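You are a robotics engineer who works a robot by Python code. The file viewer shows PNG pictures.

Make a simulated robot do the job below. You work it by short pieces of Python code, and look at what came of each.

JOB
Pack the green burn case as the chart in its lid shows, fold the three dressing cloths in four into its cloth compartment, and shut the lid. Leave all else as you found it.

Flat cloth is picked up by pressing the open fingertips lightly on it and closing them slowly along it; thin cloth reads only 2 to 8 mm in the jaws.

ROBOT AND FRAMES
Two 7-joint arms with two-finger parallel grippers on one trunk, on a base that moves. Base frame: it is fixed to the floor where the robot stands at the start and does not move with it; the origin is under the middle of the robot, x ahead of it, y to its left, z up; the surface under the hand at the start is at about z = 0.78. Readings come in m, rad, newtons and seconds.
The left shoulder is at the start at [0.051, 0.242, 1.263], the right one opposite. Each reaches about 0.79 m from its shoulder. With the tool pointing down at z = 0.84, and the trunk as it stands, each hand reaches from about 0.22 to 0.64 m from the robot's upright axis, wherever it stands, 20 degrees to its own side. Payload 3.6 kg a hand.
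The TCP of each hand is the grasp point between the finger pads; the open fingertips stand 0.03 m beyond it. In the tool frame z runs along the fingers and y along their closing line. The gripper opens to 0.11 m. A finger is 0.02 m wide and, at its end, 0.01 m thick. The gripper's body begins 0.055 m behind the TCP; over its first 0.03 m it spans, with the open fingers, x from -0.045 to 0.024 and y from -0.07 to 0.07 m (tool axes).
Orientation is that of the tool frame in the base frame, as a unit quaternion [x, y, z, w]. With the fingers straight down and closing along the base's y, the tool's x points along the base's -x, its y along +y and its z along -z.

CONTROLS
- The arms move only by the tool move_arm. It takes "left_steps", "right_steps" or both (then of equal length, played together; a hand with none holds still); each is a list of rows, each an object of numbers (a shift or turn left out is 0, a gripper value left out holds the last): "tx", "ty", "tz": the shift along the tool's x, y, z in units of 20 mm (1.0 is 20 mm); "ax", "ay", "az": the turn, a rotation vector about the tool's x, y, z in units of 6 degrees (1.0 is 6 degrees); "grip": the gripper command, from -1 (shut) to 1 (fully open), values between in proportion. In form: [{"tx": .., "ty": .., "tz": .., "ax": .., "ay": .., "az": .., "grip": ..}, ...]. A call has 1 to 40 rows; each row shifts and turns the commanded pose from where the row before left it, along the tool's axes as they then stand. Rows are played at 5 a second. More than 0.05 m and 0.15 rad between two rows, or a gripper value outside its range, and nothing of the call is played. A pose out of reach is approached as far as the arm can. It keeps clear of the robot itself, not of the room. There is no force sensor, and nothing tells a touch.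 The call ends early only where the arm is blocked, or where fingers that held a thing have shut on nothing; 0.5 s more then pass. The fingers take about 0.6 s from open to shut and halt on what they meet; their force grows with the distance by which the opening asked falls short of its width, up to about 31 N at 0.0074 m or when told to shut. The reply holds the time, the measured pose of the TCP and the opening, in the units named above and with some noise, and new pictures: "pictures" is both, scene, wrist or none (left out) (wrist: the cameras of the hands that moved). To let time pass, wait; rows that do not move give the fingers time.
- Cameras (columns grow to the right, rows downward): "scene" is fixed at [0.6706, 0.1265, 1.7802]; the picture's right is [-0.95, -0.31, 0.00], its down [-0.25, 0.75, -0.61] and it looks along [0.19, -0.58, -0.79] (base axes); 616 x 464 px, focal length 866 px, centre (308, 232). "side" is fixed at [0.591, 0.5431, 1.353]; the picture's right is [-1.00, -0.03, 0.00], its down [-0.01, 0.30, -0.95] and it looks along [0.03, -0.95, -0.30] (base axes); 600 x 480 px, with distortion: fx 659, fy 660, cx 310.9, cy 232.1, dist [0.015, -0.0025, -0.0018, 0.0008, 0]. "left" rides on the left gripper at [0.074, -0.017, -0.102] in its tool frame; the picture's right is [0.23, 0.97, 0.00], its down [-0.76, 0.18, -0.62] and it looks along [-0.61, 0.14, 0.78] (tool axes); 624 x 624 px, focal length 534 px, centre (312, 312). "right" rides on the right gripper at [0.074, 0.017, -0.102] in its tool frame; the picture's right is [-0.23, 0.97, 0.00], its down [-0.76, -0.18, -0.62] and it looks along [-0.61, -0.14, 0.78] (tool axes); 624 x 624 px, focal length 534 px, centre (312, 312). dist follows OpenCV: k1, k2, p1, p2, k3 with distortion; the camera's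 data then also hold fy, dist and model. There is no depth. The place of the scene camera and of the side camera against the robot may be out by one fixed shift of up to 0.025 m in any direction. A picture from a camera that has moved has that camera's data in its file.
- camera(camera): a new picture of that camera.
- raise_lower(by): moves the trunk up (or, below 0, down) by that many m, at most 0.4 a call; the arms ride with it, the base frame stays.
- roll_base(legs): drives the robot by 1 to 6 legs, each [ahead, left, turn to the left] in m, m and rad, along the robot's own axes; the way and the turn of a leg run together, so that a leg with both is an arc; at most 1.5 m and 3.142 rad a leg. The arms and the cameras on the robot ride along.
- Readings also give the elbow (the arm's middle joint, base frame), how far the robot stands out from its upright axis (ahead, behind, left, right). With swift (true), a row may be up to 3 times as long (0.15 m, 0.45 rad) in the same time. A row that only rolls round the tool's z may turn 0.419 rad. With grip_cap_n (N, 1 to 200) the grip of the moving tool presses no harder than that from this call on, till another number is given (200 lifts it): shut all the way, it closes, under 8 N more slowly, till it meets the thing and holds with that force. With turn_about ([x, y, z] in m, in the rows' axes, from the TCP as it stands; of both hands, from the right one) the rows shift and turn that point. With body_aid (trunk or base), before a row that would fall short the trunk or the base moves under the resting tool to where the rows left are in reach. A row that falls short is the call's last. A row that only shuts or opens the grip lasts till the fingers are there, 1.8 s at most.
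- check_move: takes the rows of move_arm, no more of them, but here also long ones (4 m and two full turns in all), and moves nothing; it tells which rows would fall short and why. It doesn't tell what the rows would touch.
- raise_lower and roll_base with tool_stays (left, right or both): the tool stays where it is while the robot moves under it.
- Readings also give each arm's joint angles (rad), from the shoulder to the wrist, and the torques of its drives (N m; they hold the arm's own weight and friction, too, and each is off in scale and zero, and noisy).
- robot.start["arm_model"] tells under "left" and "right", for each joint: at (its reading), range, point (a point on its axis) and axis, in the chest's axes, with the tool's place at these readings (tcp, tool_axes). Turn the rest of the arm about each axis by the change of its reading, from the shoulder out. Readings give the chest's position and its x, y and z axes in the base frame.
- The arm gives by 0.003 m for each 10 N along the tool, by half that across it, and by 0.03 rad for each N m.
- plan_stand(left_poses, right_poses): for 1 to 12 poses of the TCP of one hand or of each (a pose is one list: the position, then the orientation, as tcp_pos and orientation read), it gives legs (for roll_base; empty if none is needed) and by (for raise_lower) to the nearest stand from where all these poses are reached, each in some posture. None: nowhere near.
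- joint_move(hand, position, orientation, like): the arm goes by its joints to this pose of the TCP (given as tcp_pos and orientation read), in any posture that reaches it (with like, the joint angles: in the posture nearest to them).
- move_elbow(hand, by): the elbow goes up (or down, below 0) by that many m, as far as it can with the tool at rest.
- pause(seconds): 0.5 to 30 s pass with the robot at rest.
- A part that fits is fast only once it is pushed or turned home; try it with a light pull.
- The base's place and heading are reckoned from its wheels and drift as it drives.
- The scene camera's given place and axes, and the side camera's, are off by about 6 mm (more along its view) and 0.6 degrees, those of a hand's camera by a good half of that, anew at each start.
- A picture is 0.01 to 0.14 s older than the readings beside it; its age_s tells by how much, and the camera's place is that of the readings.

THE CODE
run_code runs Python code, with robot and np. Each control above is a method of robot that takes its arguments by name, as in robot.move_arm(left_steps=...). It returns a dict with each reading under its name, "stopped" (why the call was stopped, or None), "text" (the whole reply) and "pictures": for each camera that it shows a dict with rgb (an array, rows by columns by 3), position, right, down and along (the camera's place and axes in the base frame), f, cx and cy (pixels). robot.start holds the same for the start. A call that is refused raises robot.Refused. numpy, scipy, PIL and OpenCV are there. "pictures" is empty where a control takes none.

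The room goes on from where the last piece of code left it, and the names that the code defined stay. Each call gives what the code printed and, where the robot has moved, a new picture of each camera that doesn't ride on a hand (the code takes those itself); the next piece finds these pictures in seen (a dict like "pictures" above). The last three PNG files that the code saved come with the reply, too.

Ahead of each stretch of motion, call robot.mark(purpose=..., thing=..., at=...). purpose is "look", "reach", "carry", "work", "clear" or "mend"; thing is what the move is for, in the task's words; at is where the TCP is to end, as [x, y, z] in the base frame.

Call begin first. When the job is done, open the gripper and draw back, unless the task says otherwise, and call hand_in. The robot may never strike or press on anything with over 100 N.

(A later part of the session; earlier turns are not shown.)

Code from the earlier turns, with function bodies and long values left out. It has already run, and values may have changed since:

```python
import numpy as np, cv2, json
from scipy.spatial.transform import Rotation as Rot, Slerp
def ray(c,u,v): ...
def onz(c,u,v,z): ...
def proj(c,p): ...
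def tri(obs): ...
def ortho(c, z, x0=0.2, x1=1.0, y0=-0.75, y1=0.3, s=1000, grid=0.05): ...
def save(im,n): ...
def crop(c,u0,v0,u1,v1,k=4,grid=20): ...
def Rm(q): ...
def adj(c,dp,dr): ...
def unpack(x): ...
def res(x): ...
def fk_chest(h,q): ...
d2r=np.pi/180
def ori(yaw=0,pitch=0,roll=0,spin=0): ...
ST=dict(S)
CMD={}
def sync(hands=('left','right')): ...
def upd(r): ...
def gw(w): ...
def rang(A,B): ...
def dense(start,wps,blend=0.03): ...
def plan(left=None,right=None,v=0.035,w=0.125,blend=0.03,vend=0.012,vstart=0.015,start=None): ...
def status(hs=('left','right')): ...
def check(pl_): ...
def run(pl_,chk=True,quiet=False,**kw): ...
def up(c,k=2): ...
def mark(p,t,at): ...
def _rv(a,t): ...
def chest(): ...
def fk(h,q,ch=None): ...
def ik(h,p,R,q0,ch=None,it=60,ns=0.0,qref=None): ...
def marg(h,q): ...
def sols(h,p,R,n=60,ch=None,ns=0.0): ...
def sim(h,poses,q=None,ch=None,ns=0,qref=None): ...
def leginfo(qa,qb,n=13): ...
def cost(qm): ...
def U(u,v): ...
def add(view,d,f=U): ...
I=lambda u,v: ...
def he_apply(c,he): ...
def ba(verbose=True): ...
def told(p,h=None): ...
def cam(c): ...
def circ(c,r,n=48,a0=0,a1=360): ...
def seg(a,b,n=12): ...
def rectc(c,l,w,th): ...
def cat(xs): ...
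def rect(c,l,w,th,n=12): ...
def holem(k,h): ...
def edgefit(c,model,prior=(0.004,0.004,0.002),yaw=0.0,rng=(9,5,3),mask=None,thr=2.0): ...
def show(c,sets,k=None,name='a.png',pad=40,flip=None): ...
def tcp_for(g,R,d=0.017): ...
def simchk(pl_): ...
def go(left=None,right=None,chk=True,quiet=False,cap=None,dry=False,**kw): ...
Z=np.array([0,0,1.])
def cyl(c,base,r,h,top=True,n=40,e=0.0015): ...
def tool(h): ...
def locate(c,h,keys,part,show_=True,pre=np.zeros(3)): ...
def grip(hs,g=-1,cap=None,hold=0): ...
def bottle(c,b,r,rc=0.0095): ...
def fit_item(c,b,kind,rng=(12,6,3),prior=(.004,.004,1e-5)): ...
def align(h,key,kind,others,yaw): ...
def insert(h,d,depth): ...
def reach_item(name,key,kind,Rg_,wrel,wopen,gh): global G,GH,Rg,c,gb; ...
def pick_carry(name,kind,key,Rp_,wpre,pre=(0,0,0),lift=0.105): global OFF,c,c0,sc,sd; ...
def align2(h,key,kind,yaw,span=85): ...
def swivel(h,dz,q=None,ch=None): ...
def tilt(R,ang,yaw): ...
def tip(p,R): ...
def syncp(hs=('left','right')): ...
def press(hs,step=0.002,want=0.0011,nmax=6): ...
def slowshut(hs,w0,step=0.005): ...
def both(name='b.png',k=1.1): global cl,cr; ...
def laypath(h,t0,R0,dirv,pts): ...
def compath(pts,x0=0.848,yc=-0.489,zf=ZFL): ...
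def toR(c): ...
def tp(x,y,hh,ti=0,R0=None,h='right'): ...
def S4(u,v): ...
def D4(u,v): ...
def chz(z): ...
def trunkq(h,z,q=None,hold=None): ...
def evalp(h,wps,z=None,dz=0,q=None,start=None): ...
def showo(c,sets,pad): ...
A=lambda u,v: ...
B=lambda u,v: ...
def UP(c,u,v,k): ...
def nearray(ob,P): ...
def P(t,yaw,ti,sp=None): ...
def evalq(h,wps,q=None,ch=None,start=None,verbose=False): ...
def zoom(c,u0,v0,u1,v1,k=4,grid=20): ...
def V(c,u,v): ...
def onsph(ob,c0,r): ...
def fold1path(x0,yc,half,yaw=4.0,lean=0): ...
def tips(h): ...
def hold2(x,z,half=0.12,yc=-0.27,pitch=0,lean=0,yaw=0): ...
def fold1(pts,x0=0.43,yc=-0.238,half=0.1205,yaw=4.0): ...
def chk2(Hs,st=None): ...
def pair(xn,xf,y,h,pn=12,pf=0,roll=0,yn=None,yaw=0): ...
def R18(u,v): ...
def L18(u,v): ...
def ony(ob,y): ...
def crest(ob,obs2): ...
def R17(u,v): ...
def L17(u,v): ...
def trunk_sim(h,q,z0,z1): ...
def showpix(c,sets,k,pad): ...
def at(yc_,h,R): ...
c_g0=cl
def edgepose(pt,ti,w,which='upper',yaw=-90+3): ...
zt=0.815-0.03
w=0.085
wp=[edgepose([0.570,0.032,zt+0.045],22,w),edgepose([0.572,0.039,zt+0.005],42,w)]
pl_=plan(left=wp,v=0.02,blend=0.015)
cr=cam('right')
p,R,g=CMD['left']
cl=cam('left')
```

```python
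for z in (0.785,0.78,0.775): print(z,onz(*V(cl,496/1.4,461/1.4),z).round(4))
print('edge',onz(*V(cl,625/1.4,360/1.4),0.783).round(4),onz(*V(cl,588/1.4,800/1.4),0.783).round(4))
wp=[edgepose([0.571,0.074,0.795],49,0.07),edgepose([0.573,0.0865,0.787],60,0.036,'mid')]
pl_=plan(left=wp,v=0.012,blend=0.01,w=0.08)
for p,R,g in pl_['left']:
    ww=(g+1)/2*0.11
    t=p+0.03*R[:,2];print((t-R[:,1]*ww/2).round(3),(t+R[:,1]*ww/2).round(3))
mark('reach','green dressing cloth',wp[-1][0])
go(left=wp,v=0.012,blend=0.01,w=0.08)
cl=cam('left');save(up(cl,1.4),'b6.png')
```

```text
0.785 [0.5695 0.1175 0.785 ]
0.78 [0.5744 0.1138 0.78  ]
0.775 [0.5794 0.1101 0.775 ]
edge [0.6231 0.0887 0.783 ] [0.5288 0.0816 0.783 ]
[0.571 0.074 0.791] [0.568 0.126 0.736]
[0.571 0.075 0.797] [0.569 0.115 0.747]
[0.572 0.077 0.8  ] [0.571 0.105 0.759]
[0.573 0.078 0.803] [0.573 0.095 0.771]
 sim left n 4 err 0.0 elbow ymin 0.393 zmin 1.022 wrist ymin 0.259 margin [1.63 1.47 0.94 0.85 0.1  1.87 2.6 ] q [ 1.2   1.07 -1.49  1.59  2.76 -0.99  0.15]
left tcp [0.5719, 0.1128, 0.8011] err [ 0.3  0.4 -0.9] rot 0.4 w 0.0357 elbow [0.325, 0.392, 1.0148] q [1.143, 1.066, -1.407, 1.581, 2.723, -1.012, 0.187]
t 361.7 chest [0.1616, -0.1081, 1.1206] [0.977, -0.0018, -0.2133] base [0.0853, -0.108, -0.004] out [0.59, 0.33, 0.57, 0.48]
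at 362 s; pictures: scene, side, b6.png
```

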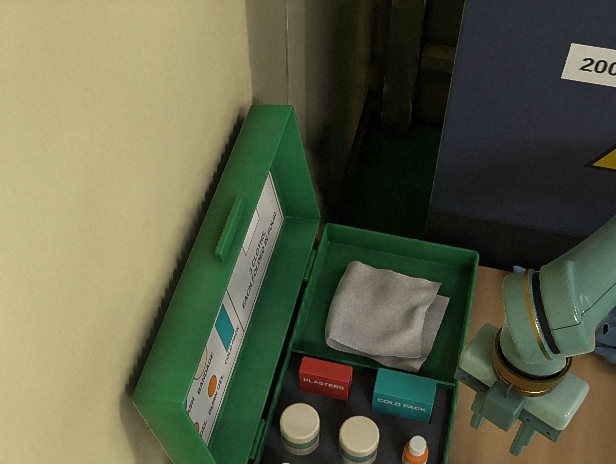

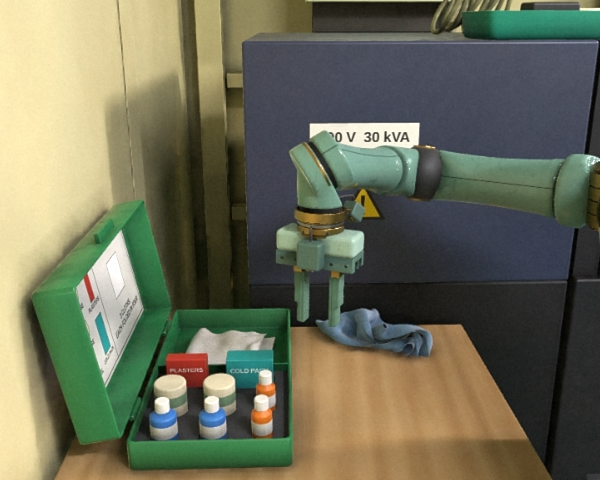

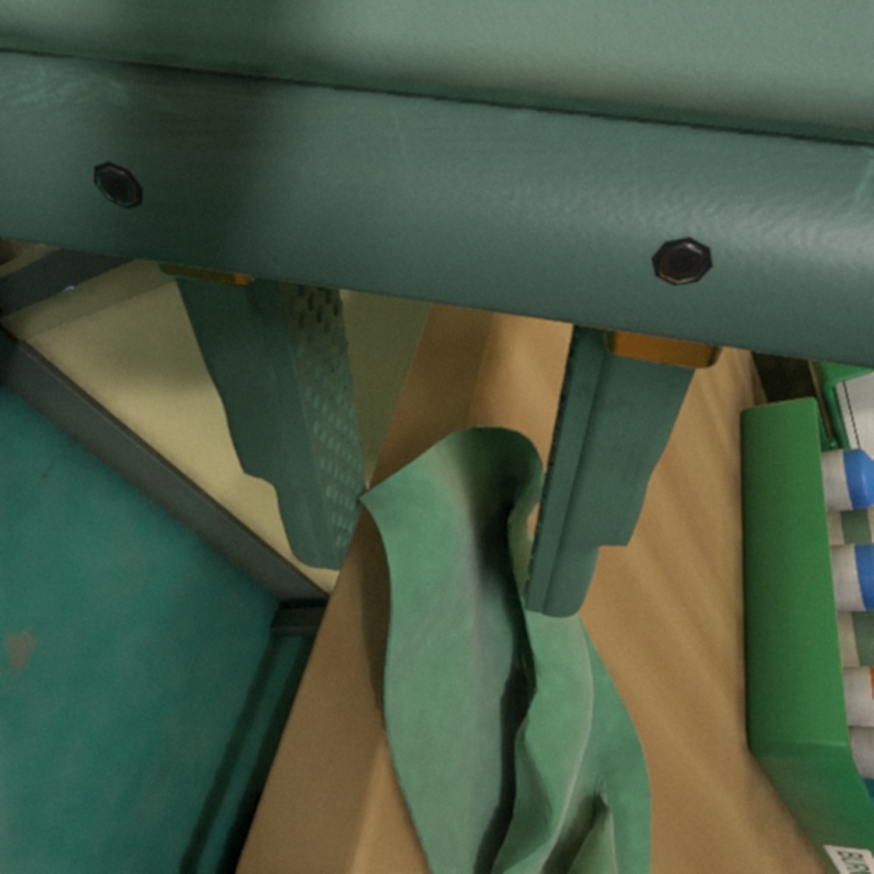

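```python
def intool(h,obs,ax,val):
    p,R=tool(h);o,d=ray(*obs);o=R.T@(o-p);d=R.T@d
    x=o+d*(val-o[ax])/d[ax];return x.round(4),(p+R@x).round(4)
for y in (0.018,0.016,0.014): print(y,intool('left',V(cl,361/1.4,496/1.4),1,y))
for x in (0.005,0,-0.005): print(x,intool('left',V(cl,361/1.4,496/1.4),0,x))
p,R=tool('left')
pads=[np.array([p+R@np.array([x,s*0.018,z]) for x in (-0.01,0,0.01) for z in np.arange(0,0.031,0.005)]) for s in (1,-1)]
show(cl,pads,k=5,name='a7.png',pad=50);
```

```text
0.018 (array([-0.0081,  0.018 ,  0.0291]), array([0.5807, 0.097 , 0.7709]))
0.016 (array([-0.0034,  0.016 ,  0.0218]), array([0.5758, 0.1021, 0.7763]))
0.014 (array([0.0012, 0.014 , 0.0144]), array([0.5709, 0.1072, 0.7818]))
0.005 (array([0.005 , 0.0124, 0.0084]), array([0.5669, 0.1115, 0.7862]))
0 (array([0.    , 0.0145, 0.0163]), array([0.5722, 0.1059, 0.7804]))
-0.005 (array([-0.005 ,  0.0167,  0.0243]), array([0.5774, 0.1004, 0.7745]))
at 362 s; pictures: a7.png
```

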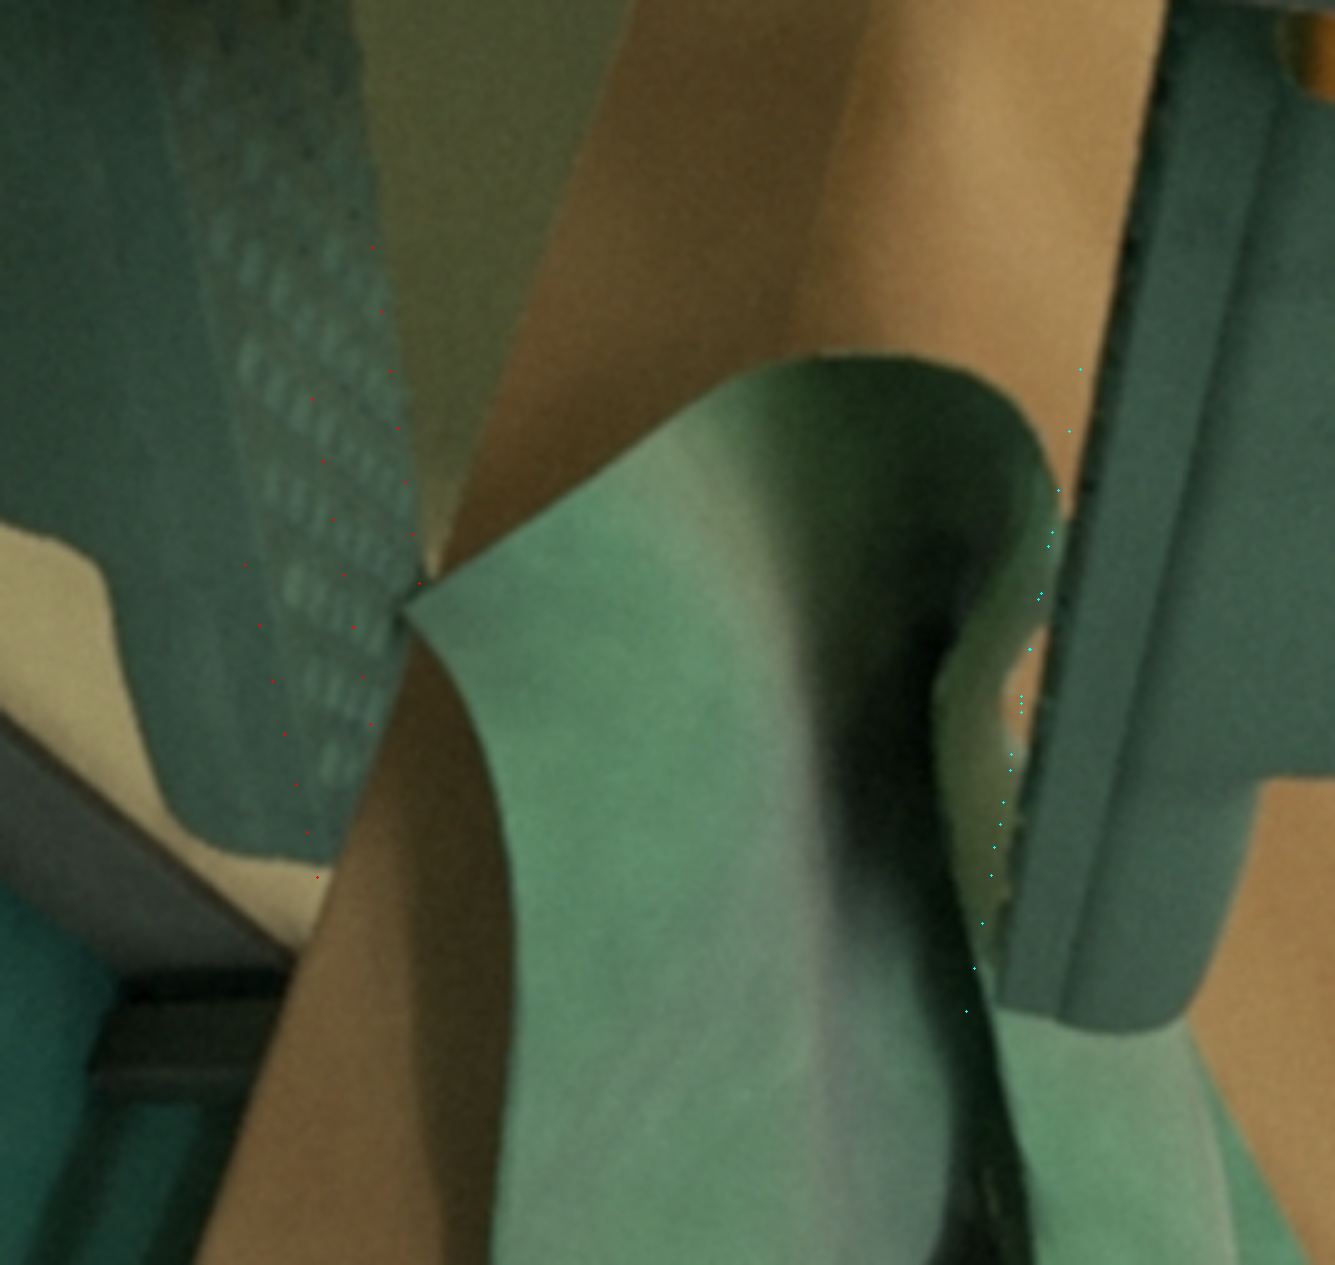

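```python
slowshut(['left'],0.036,0.008)
cl=cam('left');save(up(cl,1.4),'b8.png')
```

```text
shut [0.0019] None 363.8
at 364 s; pictures: scene, side, b8.png
```

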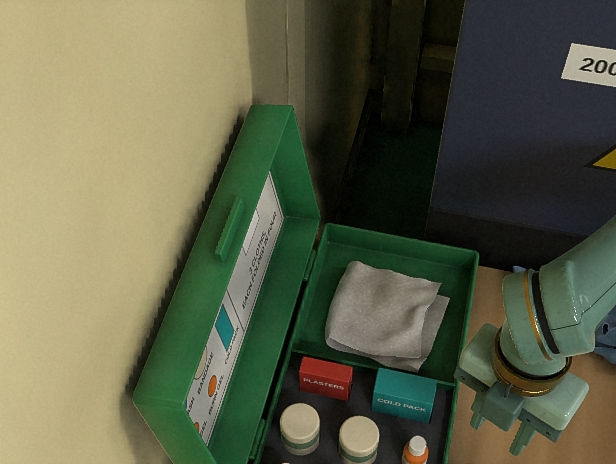

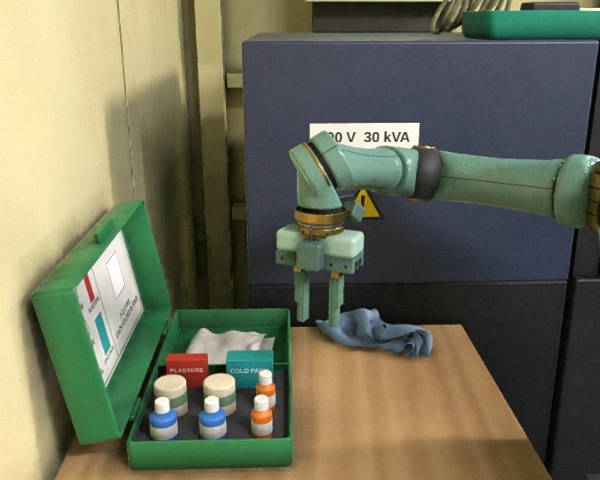

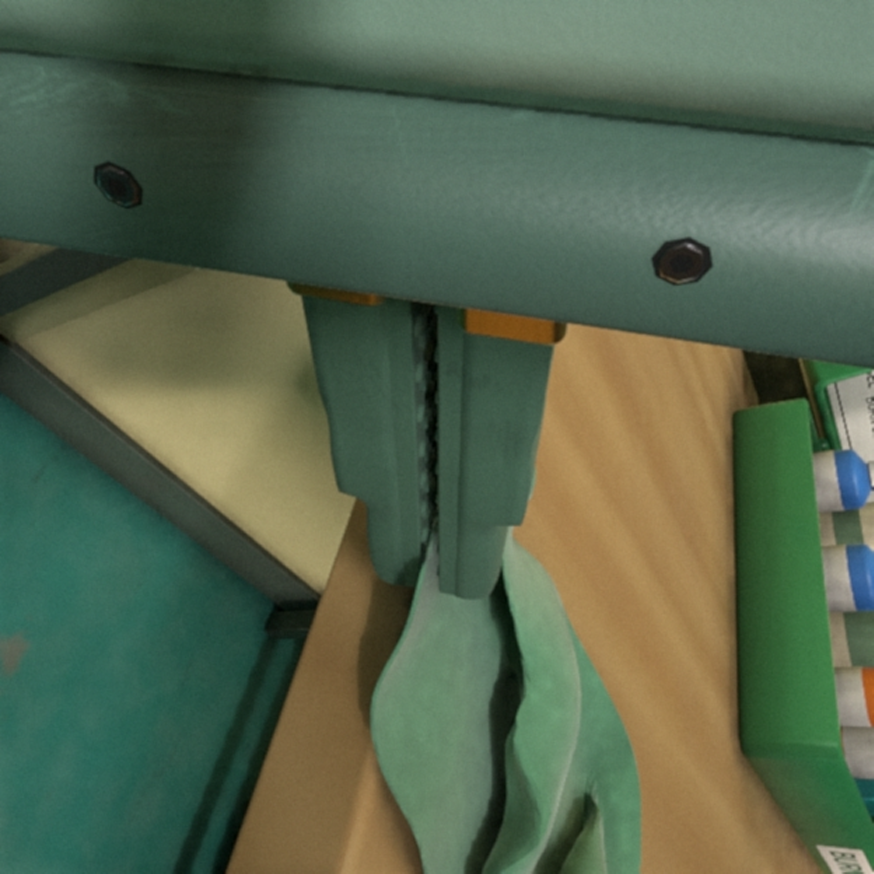

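```python
WL=[(*P([0.565,0.06,0.86],-85,50,-5),-1),(*P([0.53,-0.15,1.03],-60,25),-1)]
WR=[(*P([0.58,-0.32,0.975],70,10),gw(0.035)),(*P([0.53,-0.36,1.0],65,28),gw(0.035))]
qL=evalq('left',WL);qR=evalq('right',WR)
print(check(plan(left=WL,right=WR)))
```

```text
left err 0.0 elbow min [0.325 0.219 1.025] end [0.466 0.219 1.214] wrist ymin -0.069 marg [0.86 0.77 1.02 0.42 0.21 1.41 1.96] q [ 2.11  0.37 -1.54  1.97  2.09 -1.45  1.02]
right err 0.0 elbow min [ 0.289 -0.643  1.098] end [ 0.289 -0.643  1.1  ] wrist ymin -0.454 marg [1.25 1.12 1.27 0.34 0.51 0.72 2.43] q [ 1.48  1.29 -0.95  2.17  2.33 -1.7   0.27]
every row is in reach
at 364 s; pictures: scene, side
```

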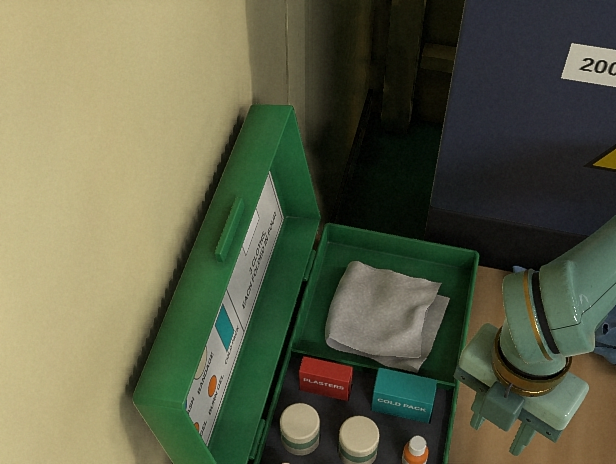

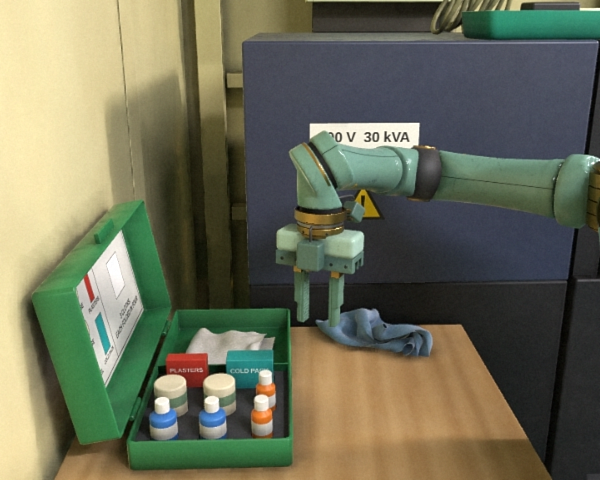

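```python
qR0=trunk_sim('right',np.array(ST['right_joint angles']),1.12,1.305)
CH=chz(1.305)
for dz in (0,-0.04,-0.07):
    q0=swivel('right',dz,qR0,CH) if dz else qR0
    print('dz',dz,fk('right',q0,CH)[2][3].round(3))
    for C_,yr in (([0.58,-0.16,0.985],28),([0.56,-0.14,0.985],50),([0.52,-0.14,0.985],65)):
        pR=P(C_,yr,62)
        evalq('right',[(pR[0]-0.07*pR[1][:,2],pR[1]),pR],q0,CH)
WL=[(*P([0.565,0.06,0.86],-85,50,-5),-1),(*P([0.53,-0.10,1.03],-60,25),-1)]
qL=evalq('left',WL)
```

```text
trunk right err 0.0 elbow y -0.522 z 1.108 marg 0.54 [ 1.19  0.51 -1.29  1.36  1.78 -1.81  0.15]
dz 0 [ 0.387 -0.479  1.189]
right err 0.0 elbow min [ 0.244 -0.556  1.067] end [ 0.264 -0.501  1.067] wrist ymin -0.308 marg [1.64 0.98 1.3  0.26 1.15 1.15 1.85] q [ 0.54  0.58 -1.04  2.02  0.25 -1.03  1.12]
right err 0.0 elbow min [ 0.237 -0.572  1.076] end [ 0.259 -0.518  1.076] wrist ymin -0.338 marg [1.64 0.98 1.31 0.36 1.13 1.15 2.58] q [ 0.53  0.64 -0.94  1.96  0.76 -0.72  0.38]
right err 0.0 elbow min [ 0.232 -0.587  1.089] end [ 0.253 -0.539  1.089] wrist ymin -0.369 marg [1.66 0.98 1.31 0.42 1.11 1.14 2.79] q [ 0.53  0.72 -0.94  1.97  1.27 -0.68 -0.16]
dz -0.04 [ 0.374 -0.462  1.15 ]
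right err 0.0 elbow min [ 0.197 -0.525  1.026] end [ 0.219 -0.461  1.026] wrist ymin -0.308 marg [1.4  0.83 1.6  0.26 1.23 0.92 2.19] q [ 0.31  0.43 -0.75  2.02  0.32 -1.03  0.77]
right err 0.0 elbow min [ 0.199 -0.534  1.031] end [ 0.219 -0.473  1.031] wrist ymin -0.338 marg [1.41 0.86 1.61 0.36 1.21 0.92 2.78] q [ 0.31  0.46 -0.64  1.96  0.92 -0.91  0.08]
right err 0.0 elbow min [ 0.195 -0.545  1.037] end [ 0.212 -0.489  1.037] wrist ymin -0.369 marg [1.39 0.9  1.61 0.42 1.19 0.91 2.71] q [ 0.29  0.51 -0.58  1.97  1.34 -1.   -0.29]
dz -0.07 [ 0.364 -0.44   1.121]
right err 0.0 elbow min [ 0.16  -0.481  1.002] end [ 0.184 -0.412  1.002] wrist ymin -0.308 marg [1.24 0.65 1.83 0.26 1.3  0.72 2.48] q [ 0.17  0.25 -0.55  2.02  0.39 -1.05  0.48]
right err 0.0 elbow min [ 0.17  -0.484  1.003] end [ 0.188 -0.413  1.003] wrist ymin -0.338 marg [1.27 0.64 1.84 0.36 1.28 0.72 2.78] q [ 0.18  0.24 -0.4   1.97  1.   -1.12 -0.13]
right err 0.0 elbow min [ 0.171 -0.492  1.004] end [ 0.182 -0.422  1.004] wrist ymin -0.369 marg [1.27 0.66 1.84 0.42 1.26 0.71 2.63] q [ 0.16  0.26 -0.32  1.97  1.37 -1.31 -0.37]
left err 0.0 elbow min [0.325 0.267 1.025] end [0.451 0.267 1.204] wrist ymin -0.019 marg [0.87 0.94 1.04 0.39 0.21 1.38 2.03] q [ 2.09  0.53 -1.52  2.07  2.11 -1.48  0.96]
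at 364 s; pictures: none, as the robot has not moved
```

```python
mark('carry','green dressing cloth',WL[-1][0]+0.185*Z)
go(left=WL,v=0.03)
r=upd(robot.raise_lower(by=0.185,tool_stays='right'));print(r['stopped'])
status();syncp() if 'syncp' in globals() else sync()
both('b9.png',1.3)
```

```text
sim left n 13 err 0.0 elbow ymin 0.267 zmin 1.025 wrist ymin -0.019 margin [0.88 0.94 1.04 0.39 0.22 1.38 2.03] q [ 2.09  0.53 -1.52  2.07  2.11 -1.48  0.96]
left tcp [0.5244, -0.0886, 1.0568] err [ 0.7  0.4 -0.4] rot 0.3 w 0.0019 elbow [0.455, 0.267, 1.1881] q [2.026, 0.534, -1.447, 2.072, 2.107, -1.55, 0.998]
t 366.8 chest [0.1618, -0.1083, 1.1208] [0.977, -0.0016, -0.2133] base [0.0853, -0.108, -0.004] out [0.59, 0.33, 0.44, 0.48]
None
left tcp [0.5251, -0.0892, 1.2408] err [  1.4  -0.2 183.6] rot 0.2 w 0.0019 elbow [0.405, 0.257, 1.38] q [1.899, 0.501, -1.532, 1.874, 2.119, -1.478, 0.792]
right tcp [0.6102, -0.2817, 0.9785] err [ 0.7 -0.2 -1.5] rot 0.6 w 0.0357 elbow [0.388, -0.4778, 1.188] q [1.189, 0.51, -1.286, 1.361, 1.778, -1.813, 0.154]
t 370.4 chest [0.1079, -0.1083, 1.3047] [0.998, -0.0018, -0.0632] base [0.0854, -0.108, -0.004] out [0.59, 0.33, 0.42, 0.44]
at 371 s; pictures: scene, side, b9.png
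```

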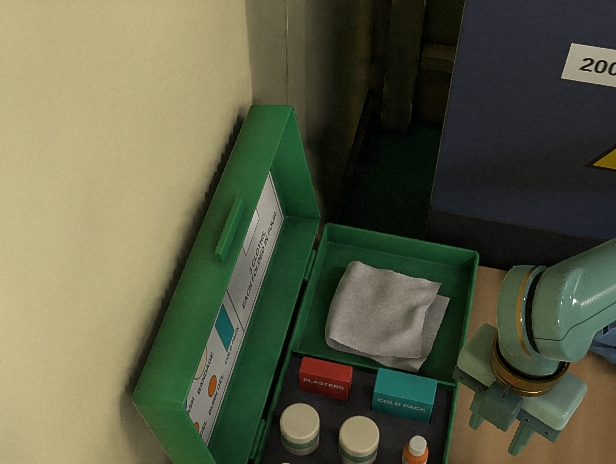

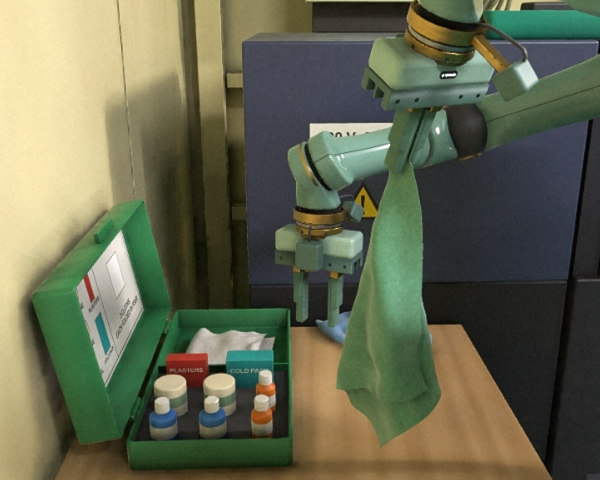

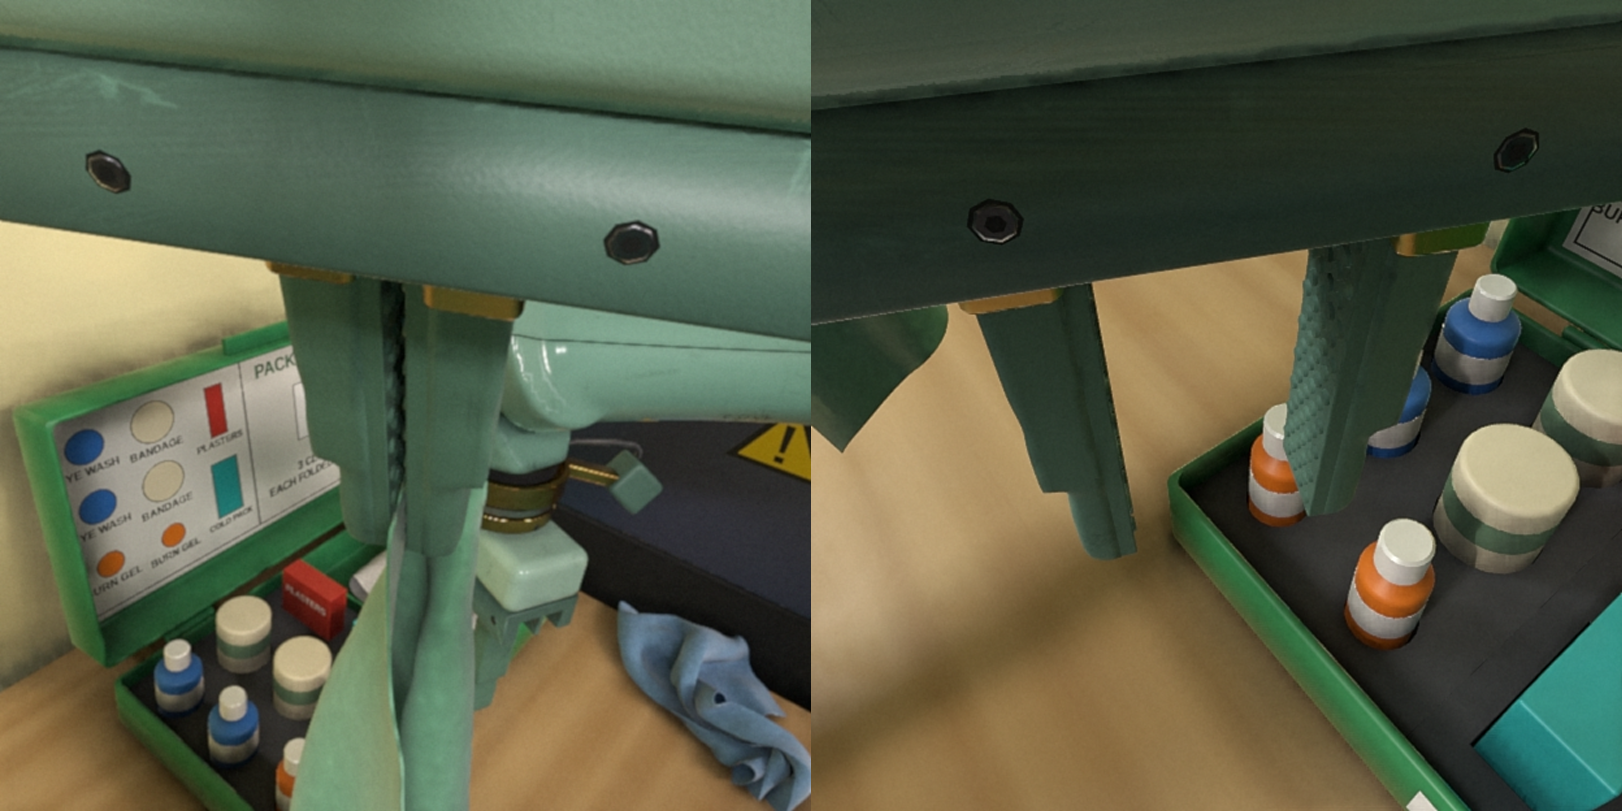

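```python
status()
sd=cam('side');save(crop(sd,310,140,470,460,k=4),'a10.png')
tipl=tips('left');print(tipl)
print(onsph((sd,337,388),tipl,0.265),onsph((sd,441,396),tipl,0.265))
print(tri([(sd,382,445),V(cr,(843-811)/1.3,451/1.3)]))
cr0=cr;cl0=cl;sd0=sd
```

```text
left tcp [0.5251, -0.0892, 1.2408] err [0. 0. 0.] rot 0.2 w 0.0019 elbow [0.405, 0.257, 1.38] q [1.899, 0.501, -1.532, 1.874, 2.119, -1.478, 0.792]
right tcp [0.6102, -0.2817, 0.9785] err [0. 0. 0.] rot 0.6 w 0.0357 elbow [0.388, -0.4778, 1.188] q [1.189, 0.51, -1.286, 1.361, 1.778, -1.813, 0.154]
t 370.4 chest [0.1079, -0.1083, 1.3047] [0.998, -0.0018, -0.0632] base [0.0854, -0.108, -0.004] out [0.59, 0.33, 0.42, 0.44]
[ 0.5315 -0.1002  1.2136]
[array([0.5914, 0.1271, 1.0913]), array([ 0.588 , -0.101 ,  0.9547])] [array([0.5151, 0.1338, 1.0903]), array([ 0.4723, -0.0867,  0.9557])]
(array([ 0.5327, -0.1293,  0.8599]), [0.0012, 0.0012])
at 372 s; pictures: a10.png
```

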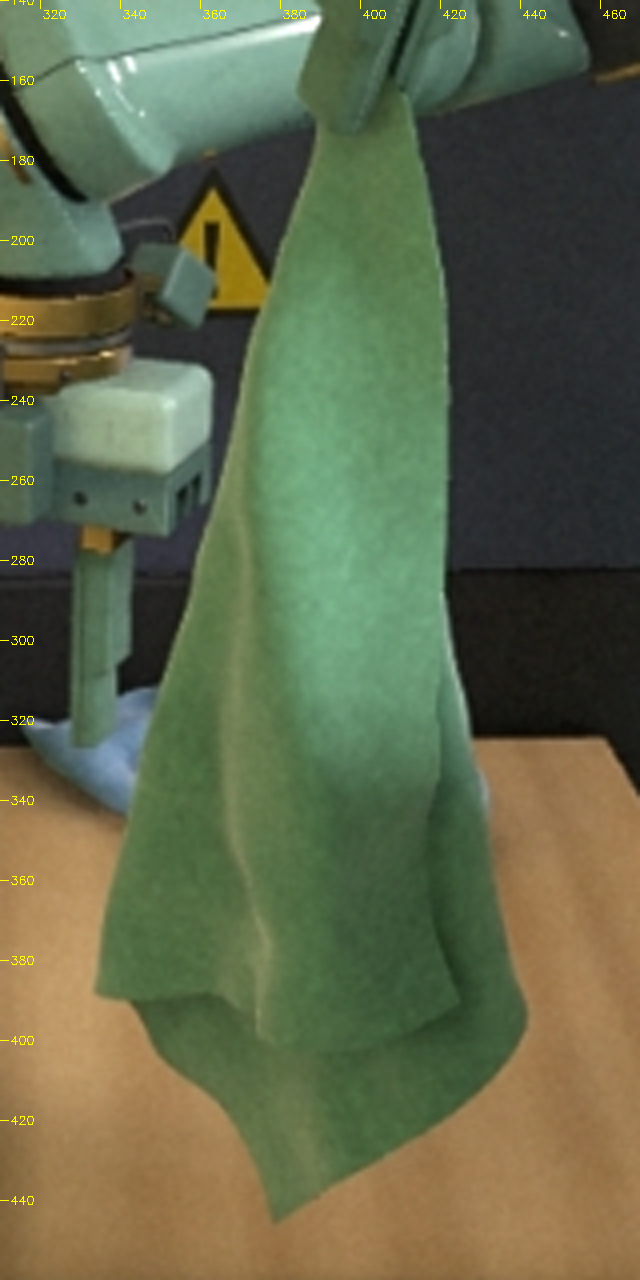

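```python
print(onsph((sd,424,391),tipl,0.265))
WR=[(*P([0.555,-0.265,0.97],65,30),gw(0.035)),(*P([0.505,-0.235,0.975],58,60),gw(0.035))]
for dz in (-0.03,-0.045,-0.06):
    evalq('right',WR,swivel('right',dz))
```

```text
[array([0.5283, 0.1374, 1.0964]), array([ 0.4889, -0.1025,  0.9521])]
right err 0.0 elbow min [ 0.176 -0.574  1.09 ] end [ 0.176 -0.574  1.09 ] wrist ymin -0.397 marg [1.33 0.94 1.54 0.44 1.17 0.98 2.71] q [ 0.18  0.85 -0.56  2.07  1.37 -0.74 -0.29]
right err 0.0 elbow min [ 0.156 -0.548  1.059] end [ 0.156 -0.544  1.059] wrist ymin -0.397 marg [1.23 0.9  1.66 0.44 1.21 0.88 2.66] q [ 0.07  0.7  -0.38  2.07  1.42 -0.93 -0.34]
right err 0.0 elbow min [ 0.142 -0.523  1.034] end [ 0.142 -0.509  1.034] wrist ymin -0.397 marg [1.17 0.85 1.77 0.44 1.24 0.79 2.63] q [ 0.02  0.56 -0.24  2.07  1.44 -1.11 -0.37]
at 372 s; pictures: none, as the robot has not moved
```

```python
mark('reach','corner of the green dressing cloth',[0.53,-0.17,0.98])
upd(robot.move_elbow(hand='right',by=-0.055));status(['right'])
go(right=WR)
cr=cam('right');save(zoom(cr,0,0,624,624,2,50),'b11.png')
```

```text
right tcp [0.6102, -0.2817, 0.9793] err [0.  0.  0.8] rot 0.7 w 0.0357 elbow [0.368, -0.4489, 1.131] q [0.946, 0.389, -0.85, 1.361, 1.637, -2.15, 0.197]
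t 373.3 chest [0.1075, -0.1082, 1.3053] [0.998, -0.0018, -0.0628] base [0.0853, -0.108, -0.004] out [0.59, 0.33, 0.42, 0.42]
 sim right n 9 err 0.0 elbow ymin -0.524 zmin 1.036 wrist ymin -0.397 margin [1.17 0.85 1.77 0.44 1.24 0.79 2.63] q [ 0.02  0.56 -0.24  2.07  1.44 -1.1  -0.37]
right tcp [0.4915, -0.2567, 0.9915] err [0.3 0.3 1.5] rot 0.3 w 0.0357 elbow [0.143, -0.5111, 1.0369] q [0.019, 0.565, -0.246, 2.079, 1.428, -1.105, -0.356]
t 375.8 chest [0.1071, -0.1082, 1.3058] [0.9981, -0.0017, -0.0623] base [0.0853, -0.108, -0.004] out [0.49, 0.33, 0.42, 0.48]
at 376 s; pictures: scene, side, b11.png
```

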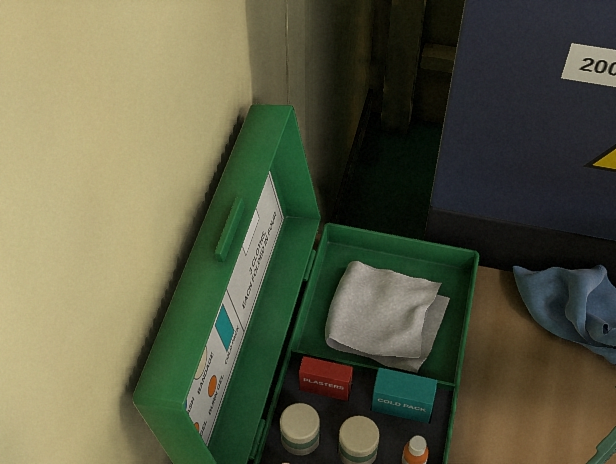

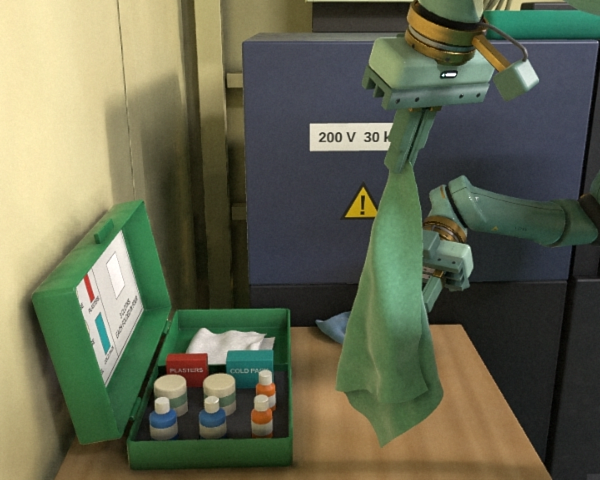

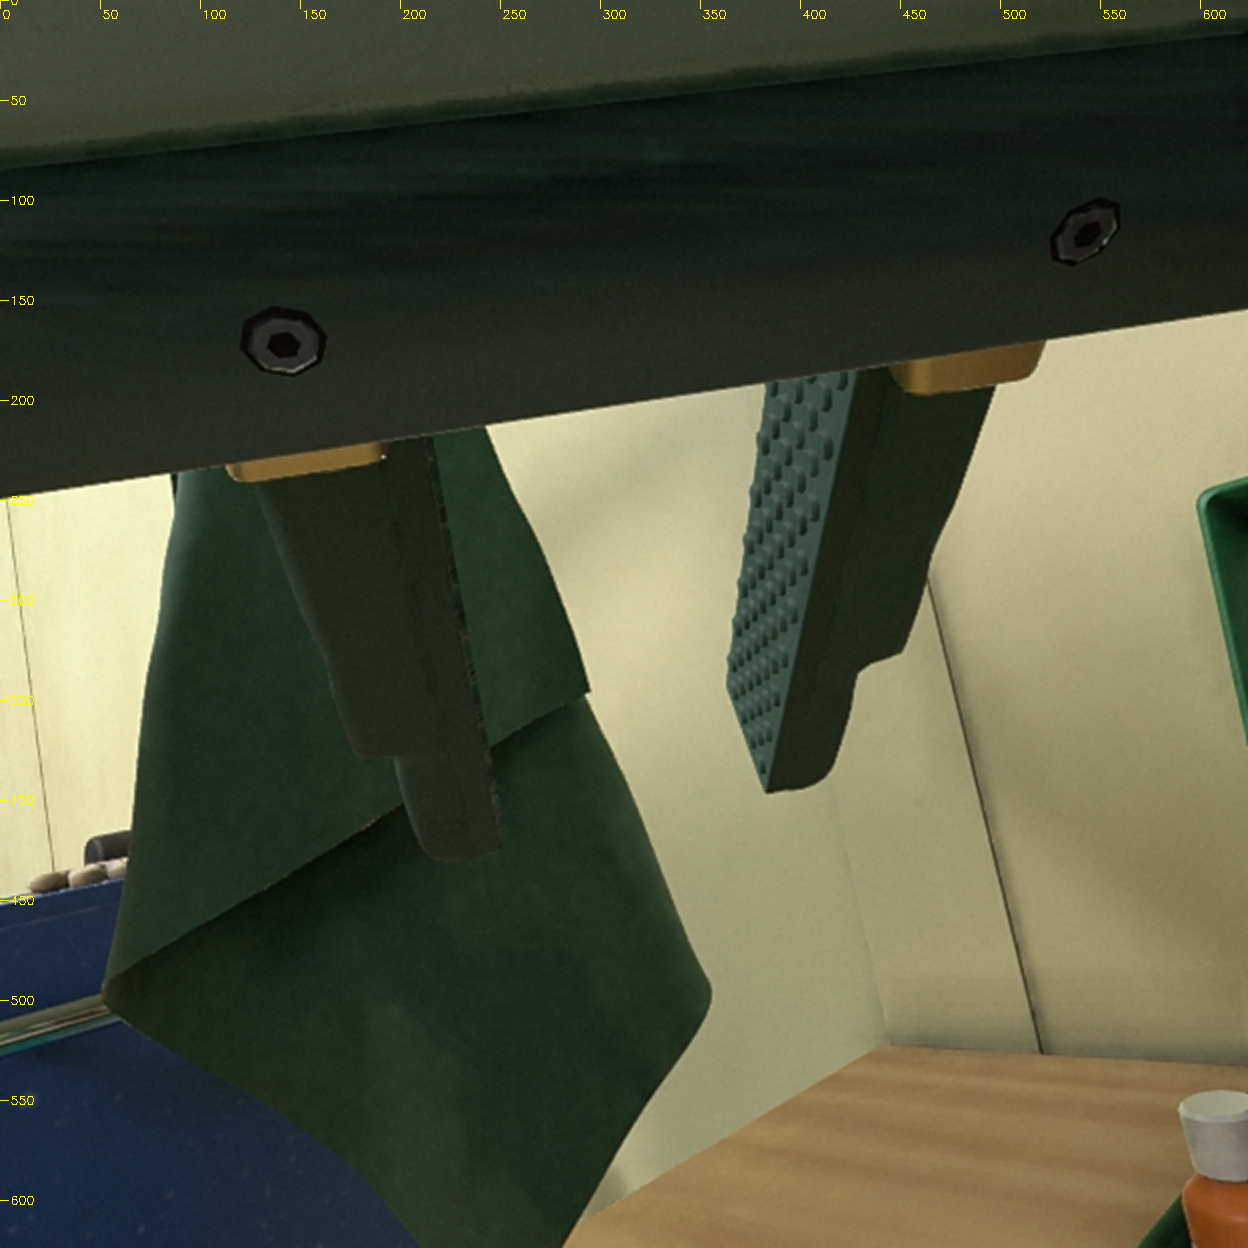

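```python
sd=cam('side');cr=cam('right')
save(zoom(cr,30,200,400,624,3,20),'b12.png')
print('bend -x',tri([(sd,443,395),V(cr,52,499)]))
print('bend +x',tri([(sd,335,388),V(cr,356,495)]))
for r_ in (0.255,0.265,0.275): print(r_,onsph(V(cr,295,346),tipl,r_))
o_,d_=ray(*V(cr,295,346))
for s in (0.2,0.22,0.24,0.26,0.28): 
    x=o_+d_/np.linalg.norm(d_)*s;print(x.round(3),np.linalg.norm(x-tipl).round(3),proj(sd,x).round(0))
```

```text
bend -x (array([ 0.4669, -0.0992,  0.9493]), [0.0008, 0.0008])
bend +x (array([ 0.5877, -0.1536,  0.9206]), [0.0029, 0.0029])
0.255 [array([ 0.5162, -0.2173,  0.9876]), array([ 0.6618, -0.0307,  1.0058])]
0.265 [array([ 0.5038, -0.2332,  0.9861]), array([ 0.6742, -0.0148,  1.0073])]
0.275 [array([ 0.4926, -0.2476,  0.9847]), array([ 0.6854, -0.0005,  1.0087])]
[ 0.533 -0.196  0.99 ] 0.243 [380. 325.]
[ 0.545 -0.18   0.991] 0.237 [371. 329.]
[ 0.558 -0.164  0.993] 0.231 [362. 333.]
[ 0.57  -0.148  0.994] 0.228 [352. 338.]
[ 0.582 -0.133  0.996] 0.226 [342. 343.]
at 376 s; pictures: b12.png
```

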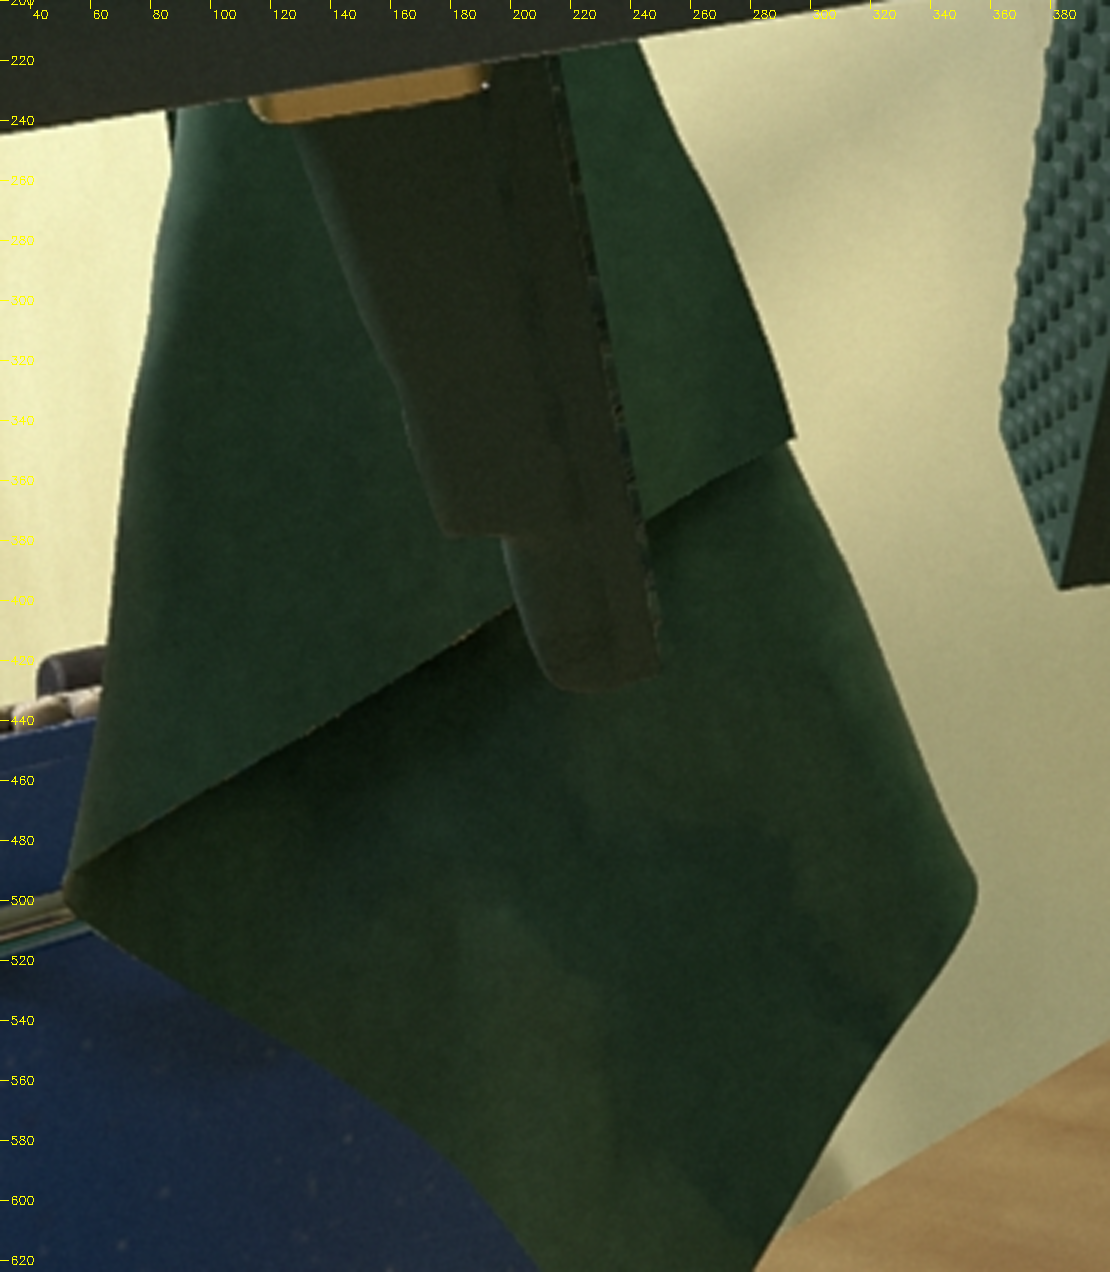

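```python
cr1=cr;sd1=sd
WL=[(*P([0.56,-0.105,1.2136],-140,25),-1)]
evalq('left',WL)
mark('work','green dressing cloth',WL[0][0])
go(left=WL,w=0.13)
upd(robot.pause(seconds=0.7))
cr=cam('right');sd=cam('side');save(zoom(cr,0,100,624,624,2,50),'b13.png');save(crop(sd,280,140,470,460,k=3),'a13.png')
```

```text
left err 0.0 elbow min [0.407 0.157 1.338] end [0.437 0.157 1.341] wrist ymin -0.045 marg [1.11 0.57 1.06 0.69 0.08 0.62 2.37] q [ 1.73  0.17 -1.35  1.07  2.79 -2.24 -0.63]
 sim left n 11 err 0.0 elbow ymin 0.157 zmin 1.338 wrist ymin -0.045 margin [1.11 0.57 1.07 0.69 0.08 0.63 2.37] q [ 1.73  0.17 -1.35  1.07  2.79 -2.24 -0.63]
left tcp [0.5695, -0.0972, 1.2411] err [-0.2 -0.3  0.3] rot 0.3 w 0.0019 elbow [0.4379, 0.1579, 1.34] q [1.723, 0.171, -1.335, 1.077, 2.787, -2.246, -0.614]
t 378.5 chest [0.1073, -0.1085, 1.3057] [0.998, -0.0017, -0.0624] base [0.0853, -0.108, -0.004] out [0.6, 0.33, 0.34, 0.48]
at 380 s; pictures: scene, side, b13.png, a13.png
```

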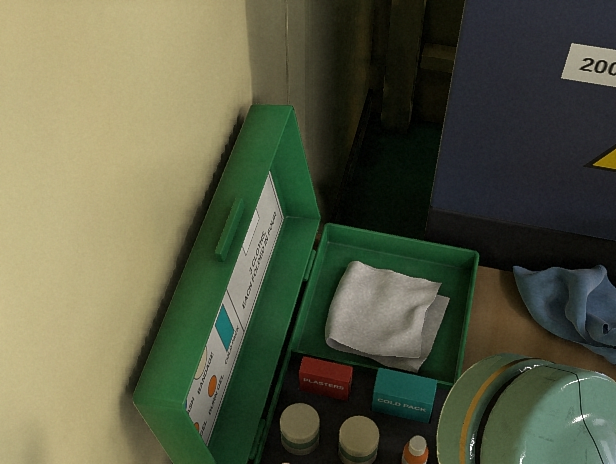

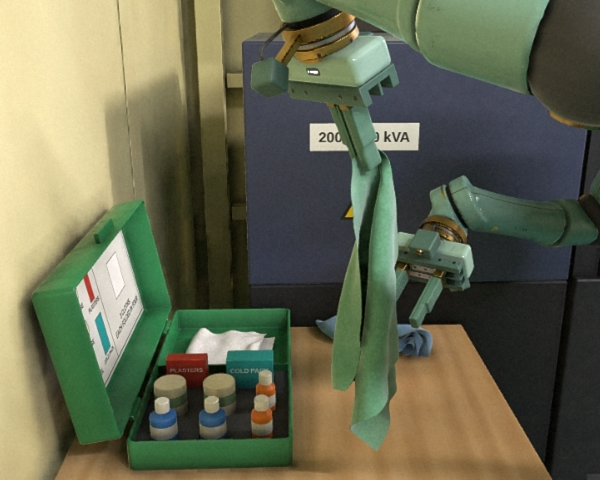

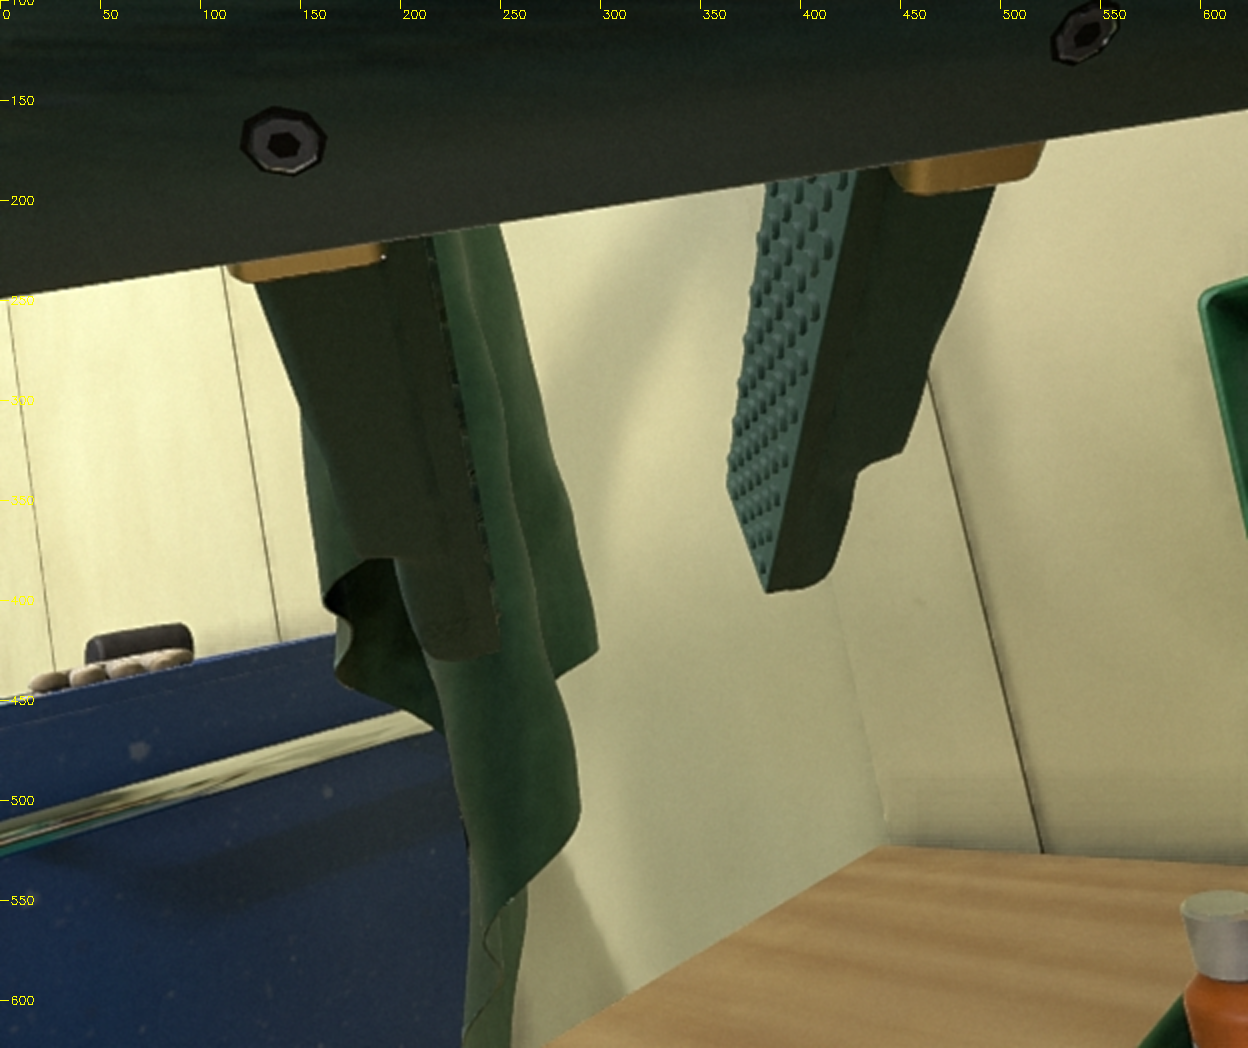

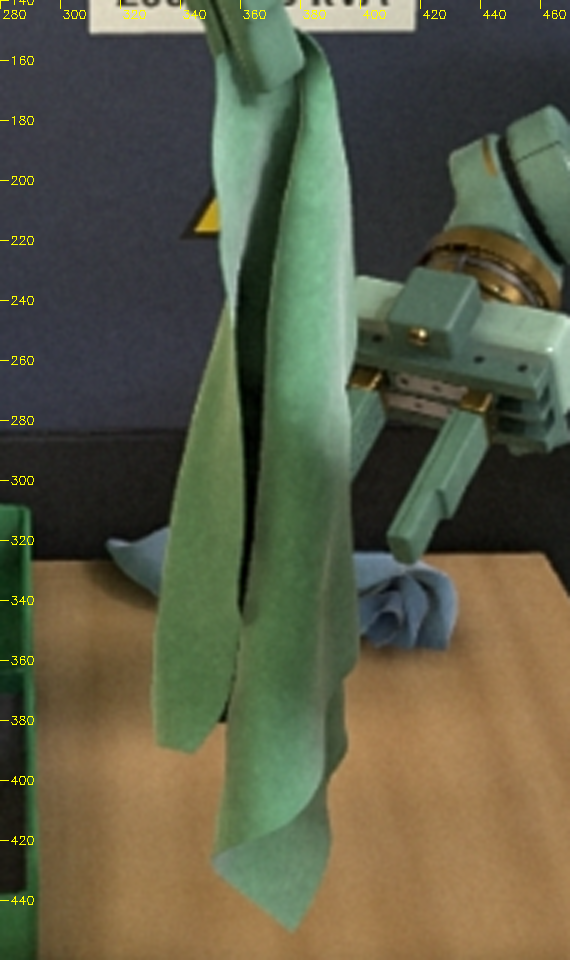

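```python
tipl2=tips('left');Rz=Rot.from_euler('z',-80*d2r).as_matrix()
mv=lambda x: tipl2+Rz@(np.array(x)-tipl)
for s in (0.22,0.24,0.26,0.27):
    x=mv(o_+d_/np.linalg.norm(d_)*s);print(s,x.round(3),(624-proj(cr,x)).round(0),proj(sd,x).round(0))
for b in ([0.4669,-0.0992,0.9493],[0.5877,-0.1536,0.9206],[0.5327,-0.1293,0.8599]):
    x=mv(b);print(x.round(3),(624-proj(cr,x)).round(0),proj(sd,x).round(0))
print('hem pt',tri([V(cr,162,400),(sd,399,362)]),tri([V(cr,168,440),(sd,386,402)]),tri([V(cr,290,508),(sd,395,388)]))
```

```text
0.22 [ 0.484 -0.132  0.993] [107. 380.] [427. 347.]
0.24 [ 0.502 -0.141  0.994] [157. 368.] [411. 342.]
0.26 [ 0.519 -0.151  0.996] [204. 355.] [395. 337.]
0.27 [ 0.528 -0.155  0.996] [228. 349.] [387. 334.]
[ 0.55  -0.041  0.951] [178. 453.] [374. 422.]
[ 0.517 -0.169  0.922] [256. 541.] [393. 383.]
[ 0.532 -0.111  0.861] [238. 653.] [383. 454.]
hem pt (array([ 0.5162, -0.1117,  0.9822]), [0.0018, 0.0018]) (array([ 0.5351, -0.0643,  0.9605]), [0.0003, 0.0003]) (array([ 0.5234, -0.1692,  0.9239]), [0.0113, 0.0113])
at 380 s; pictures: none, as the robot has not moved
```

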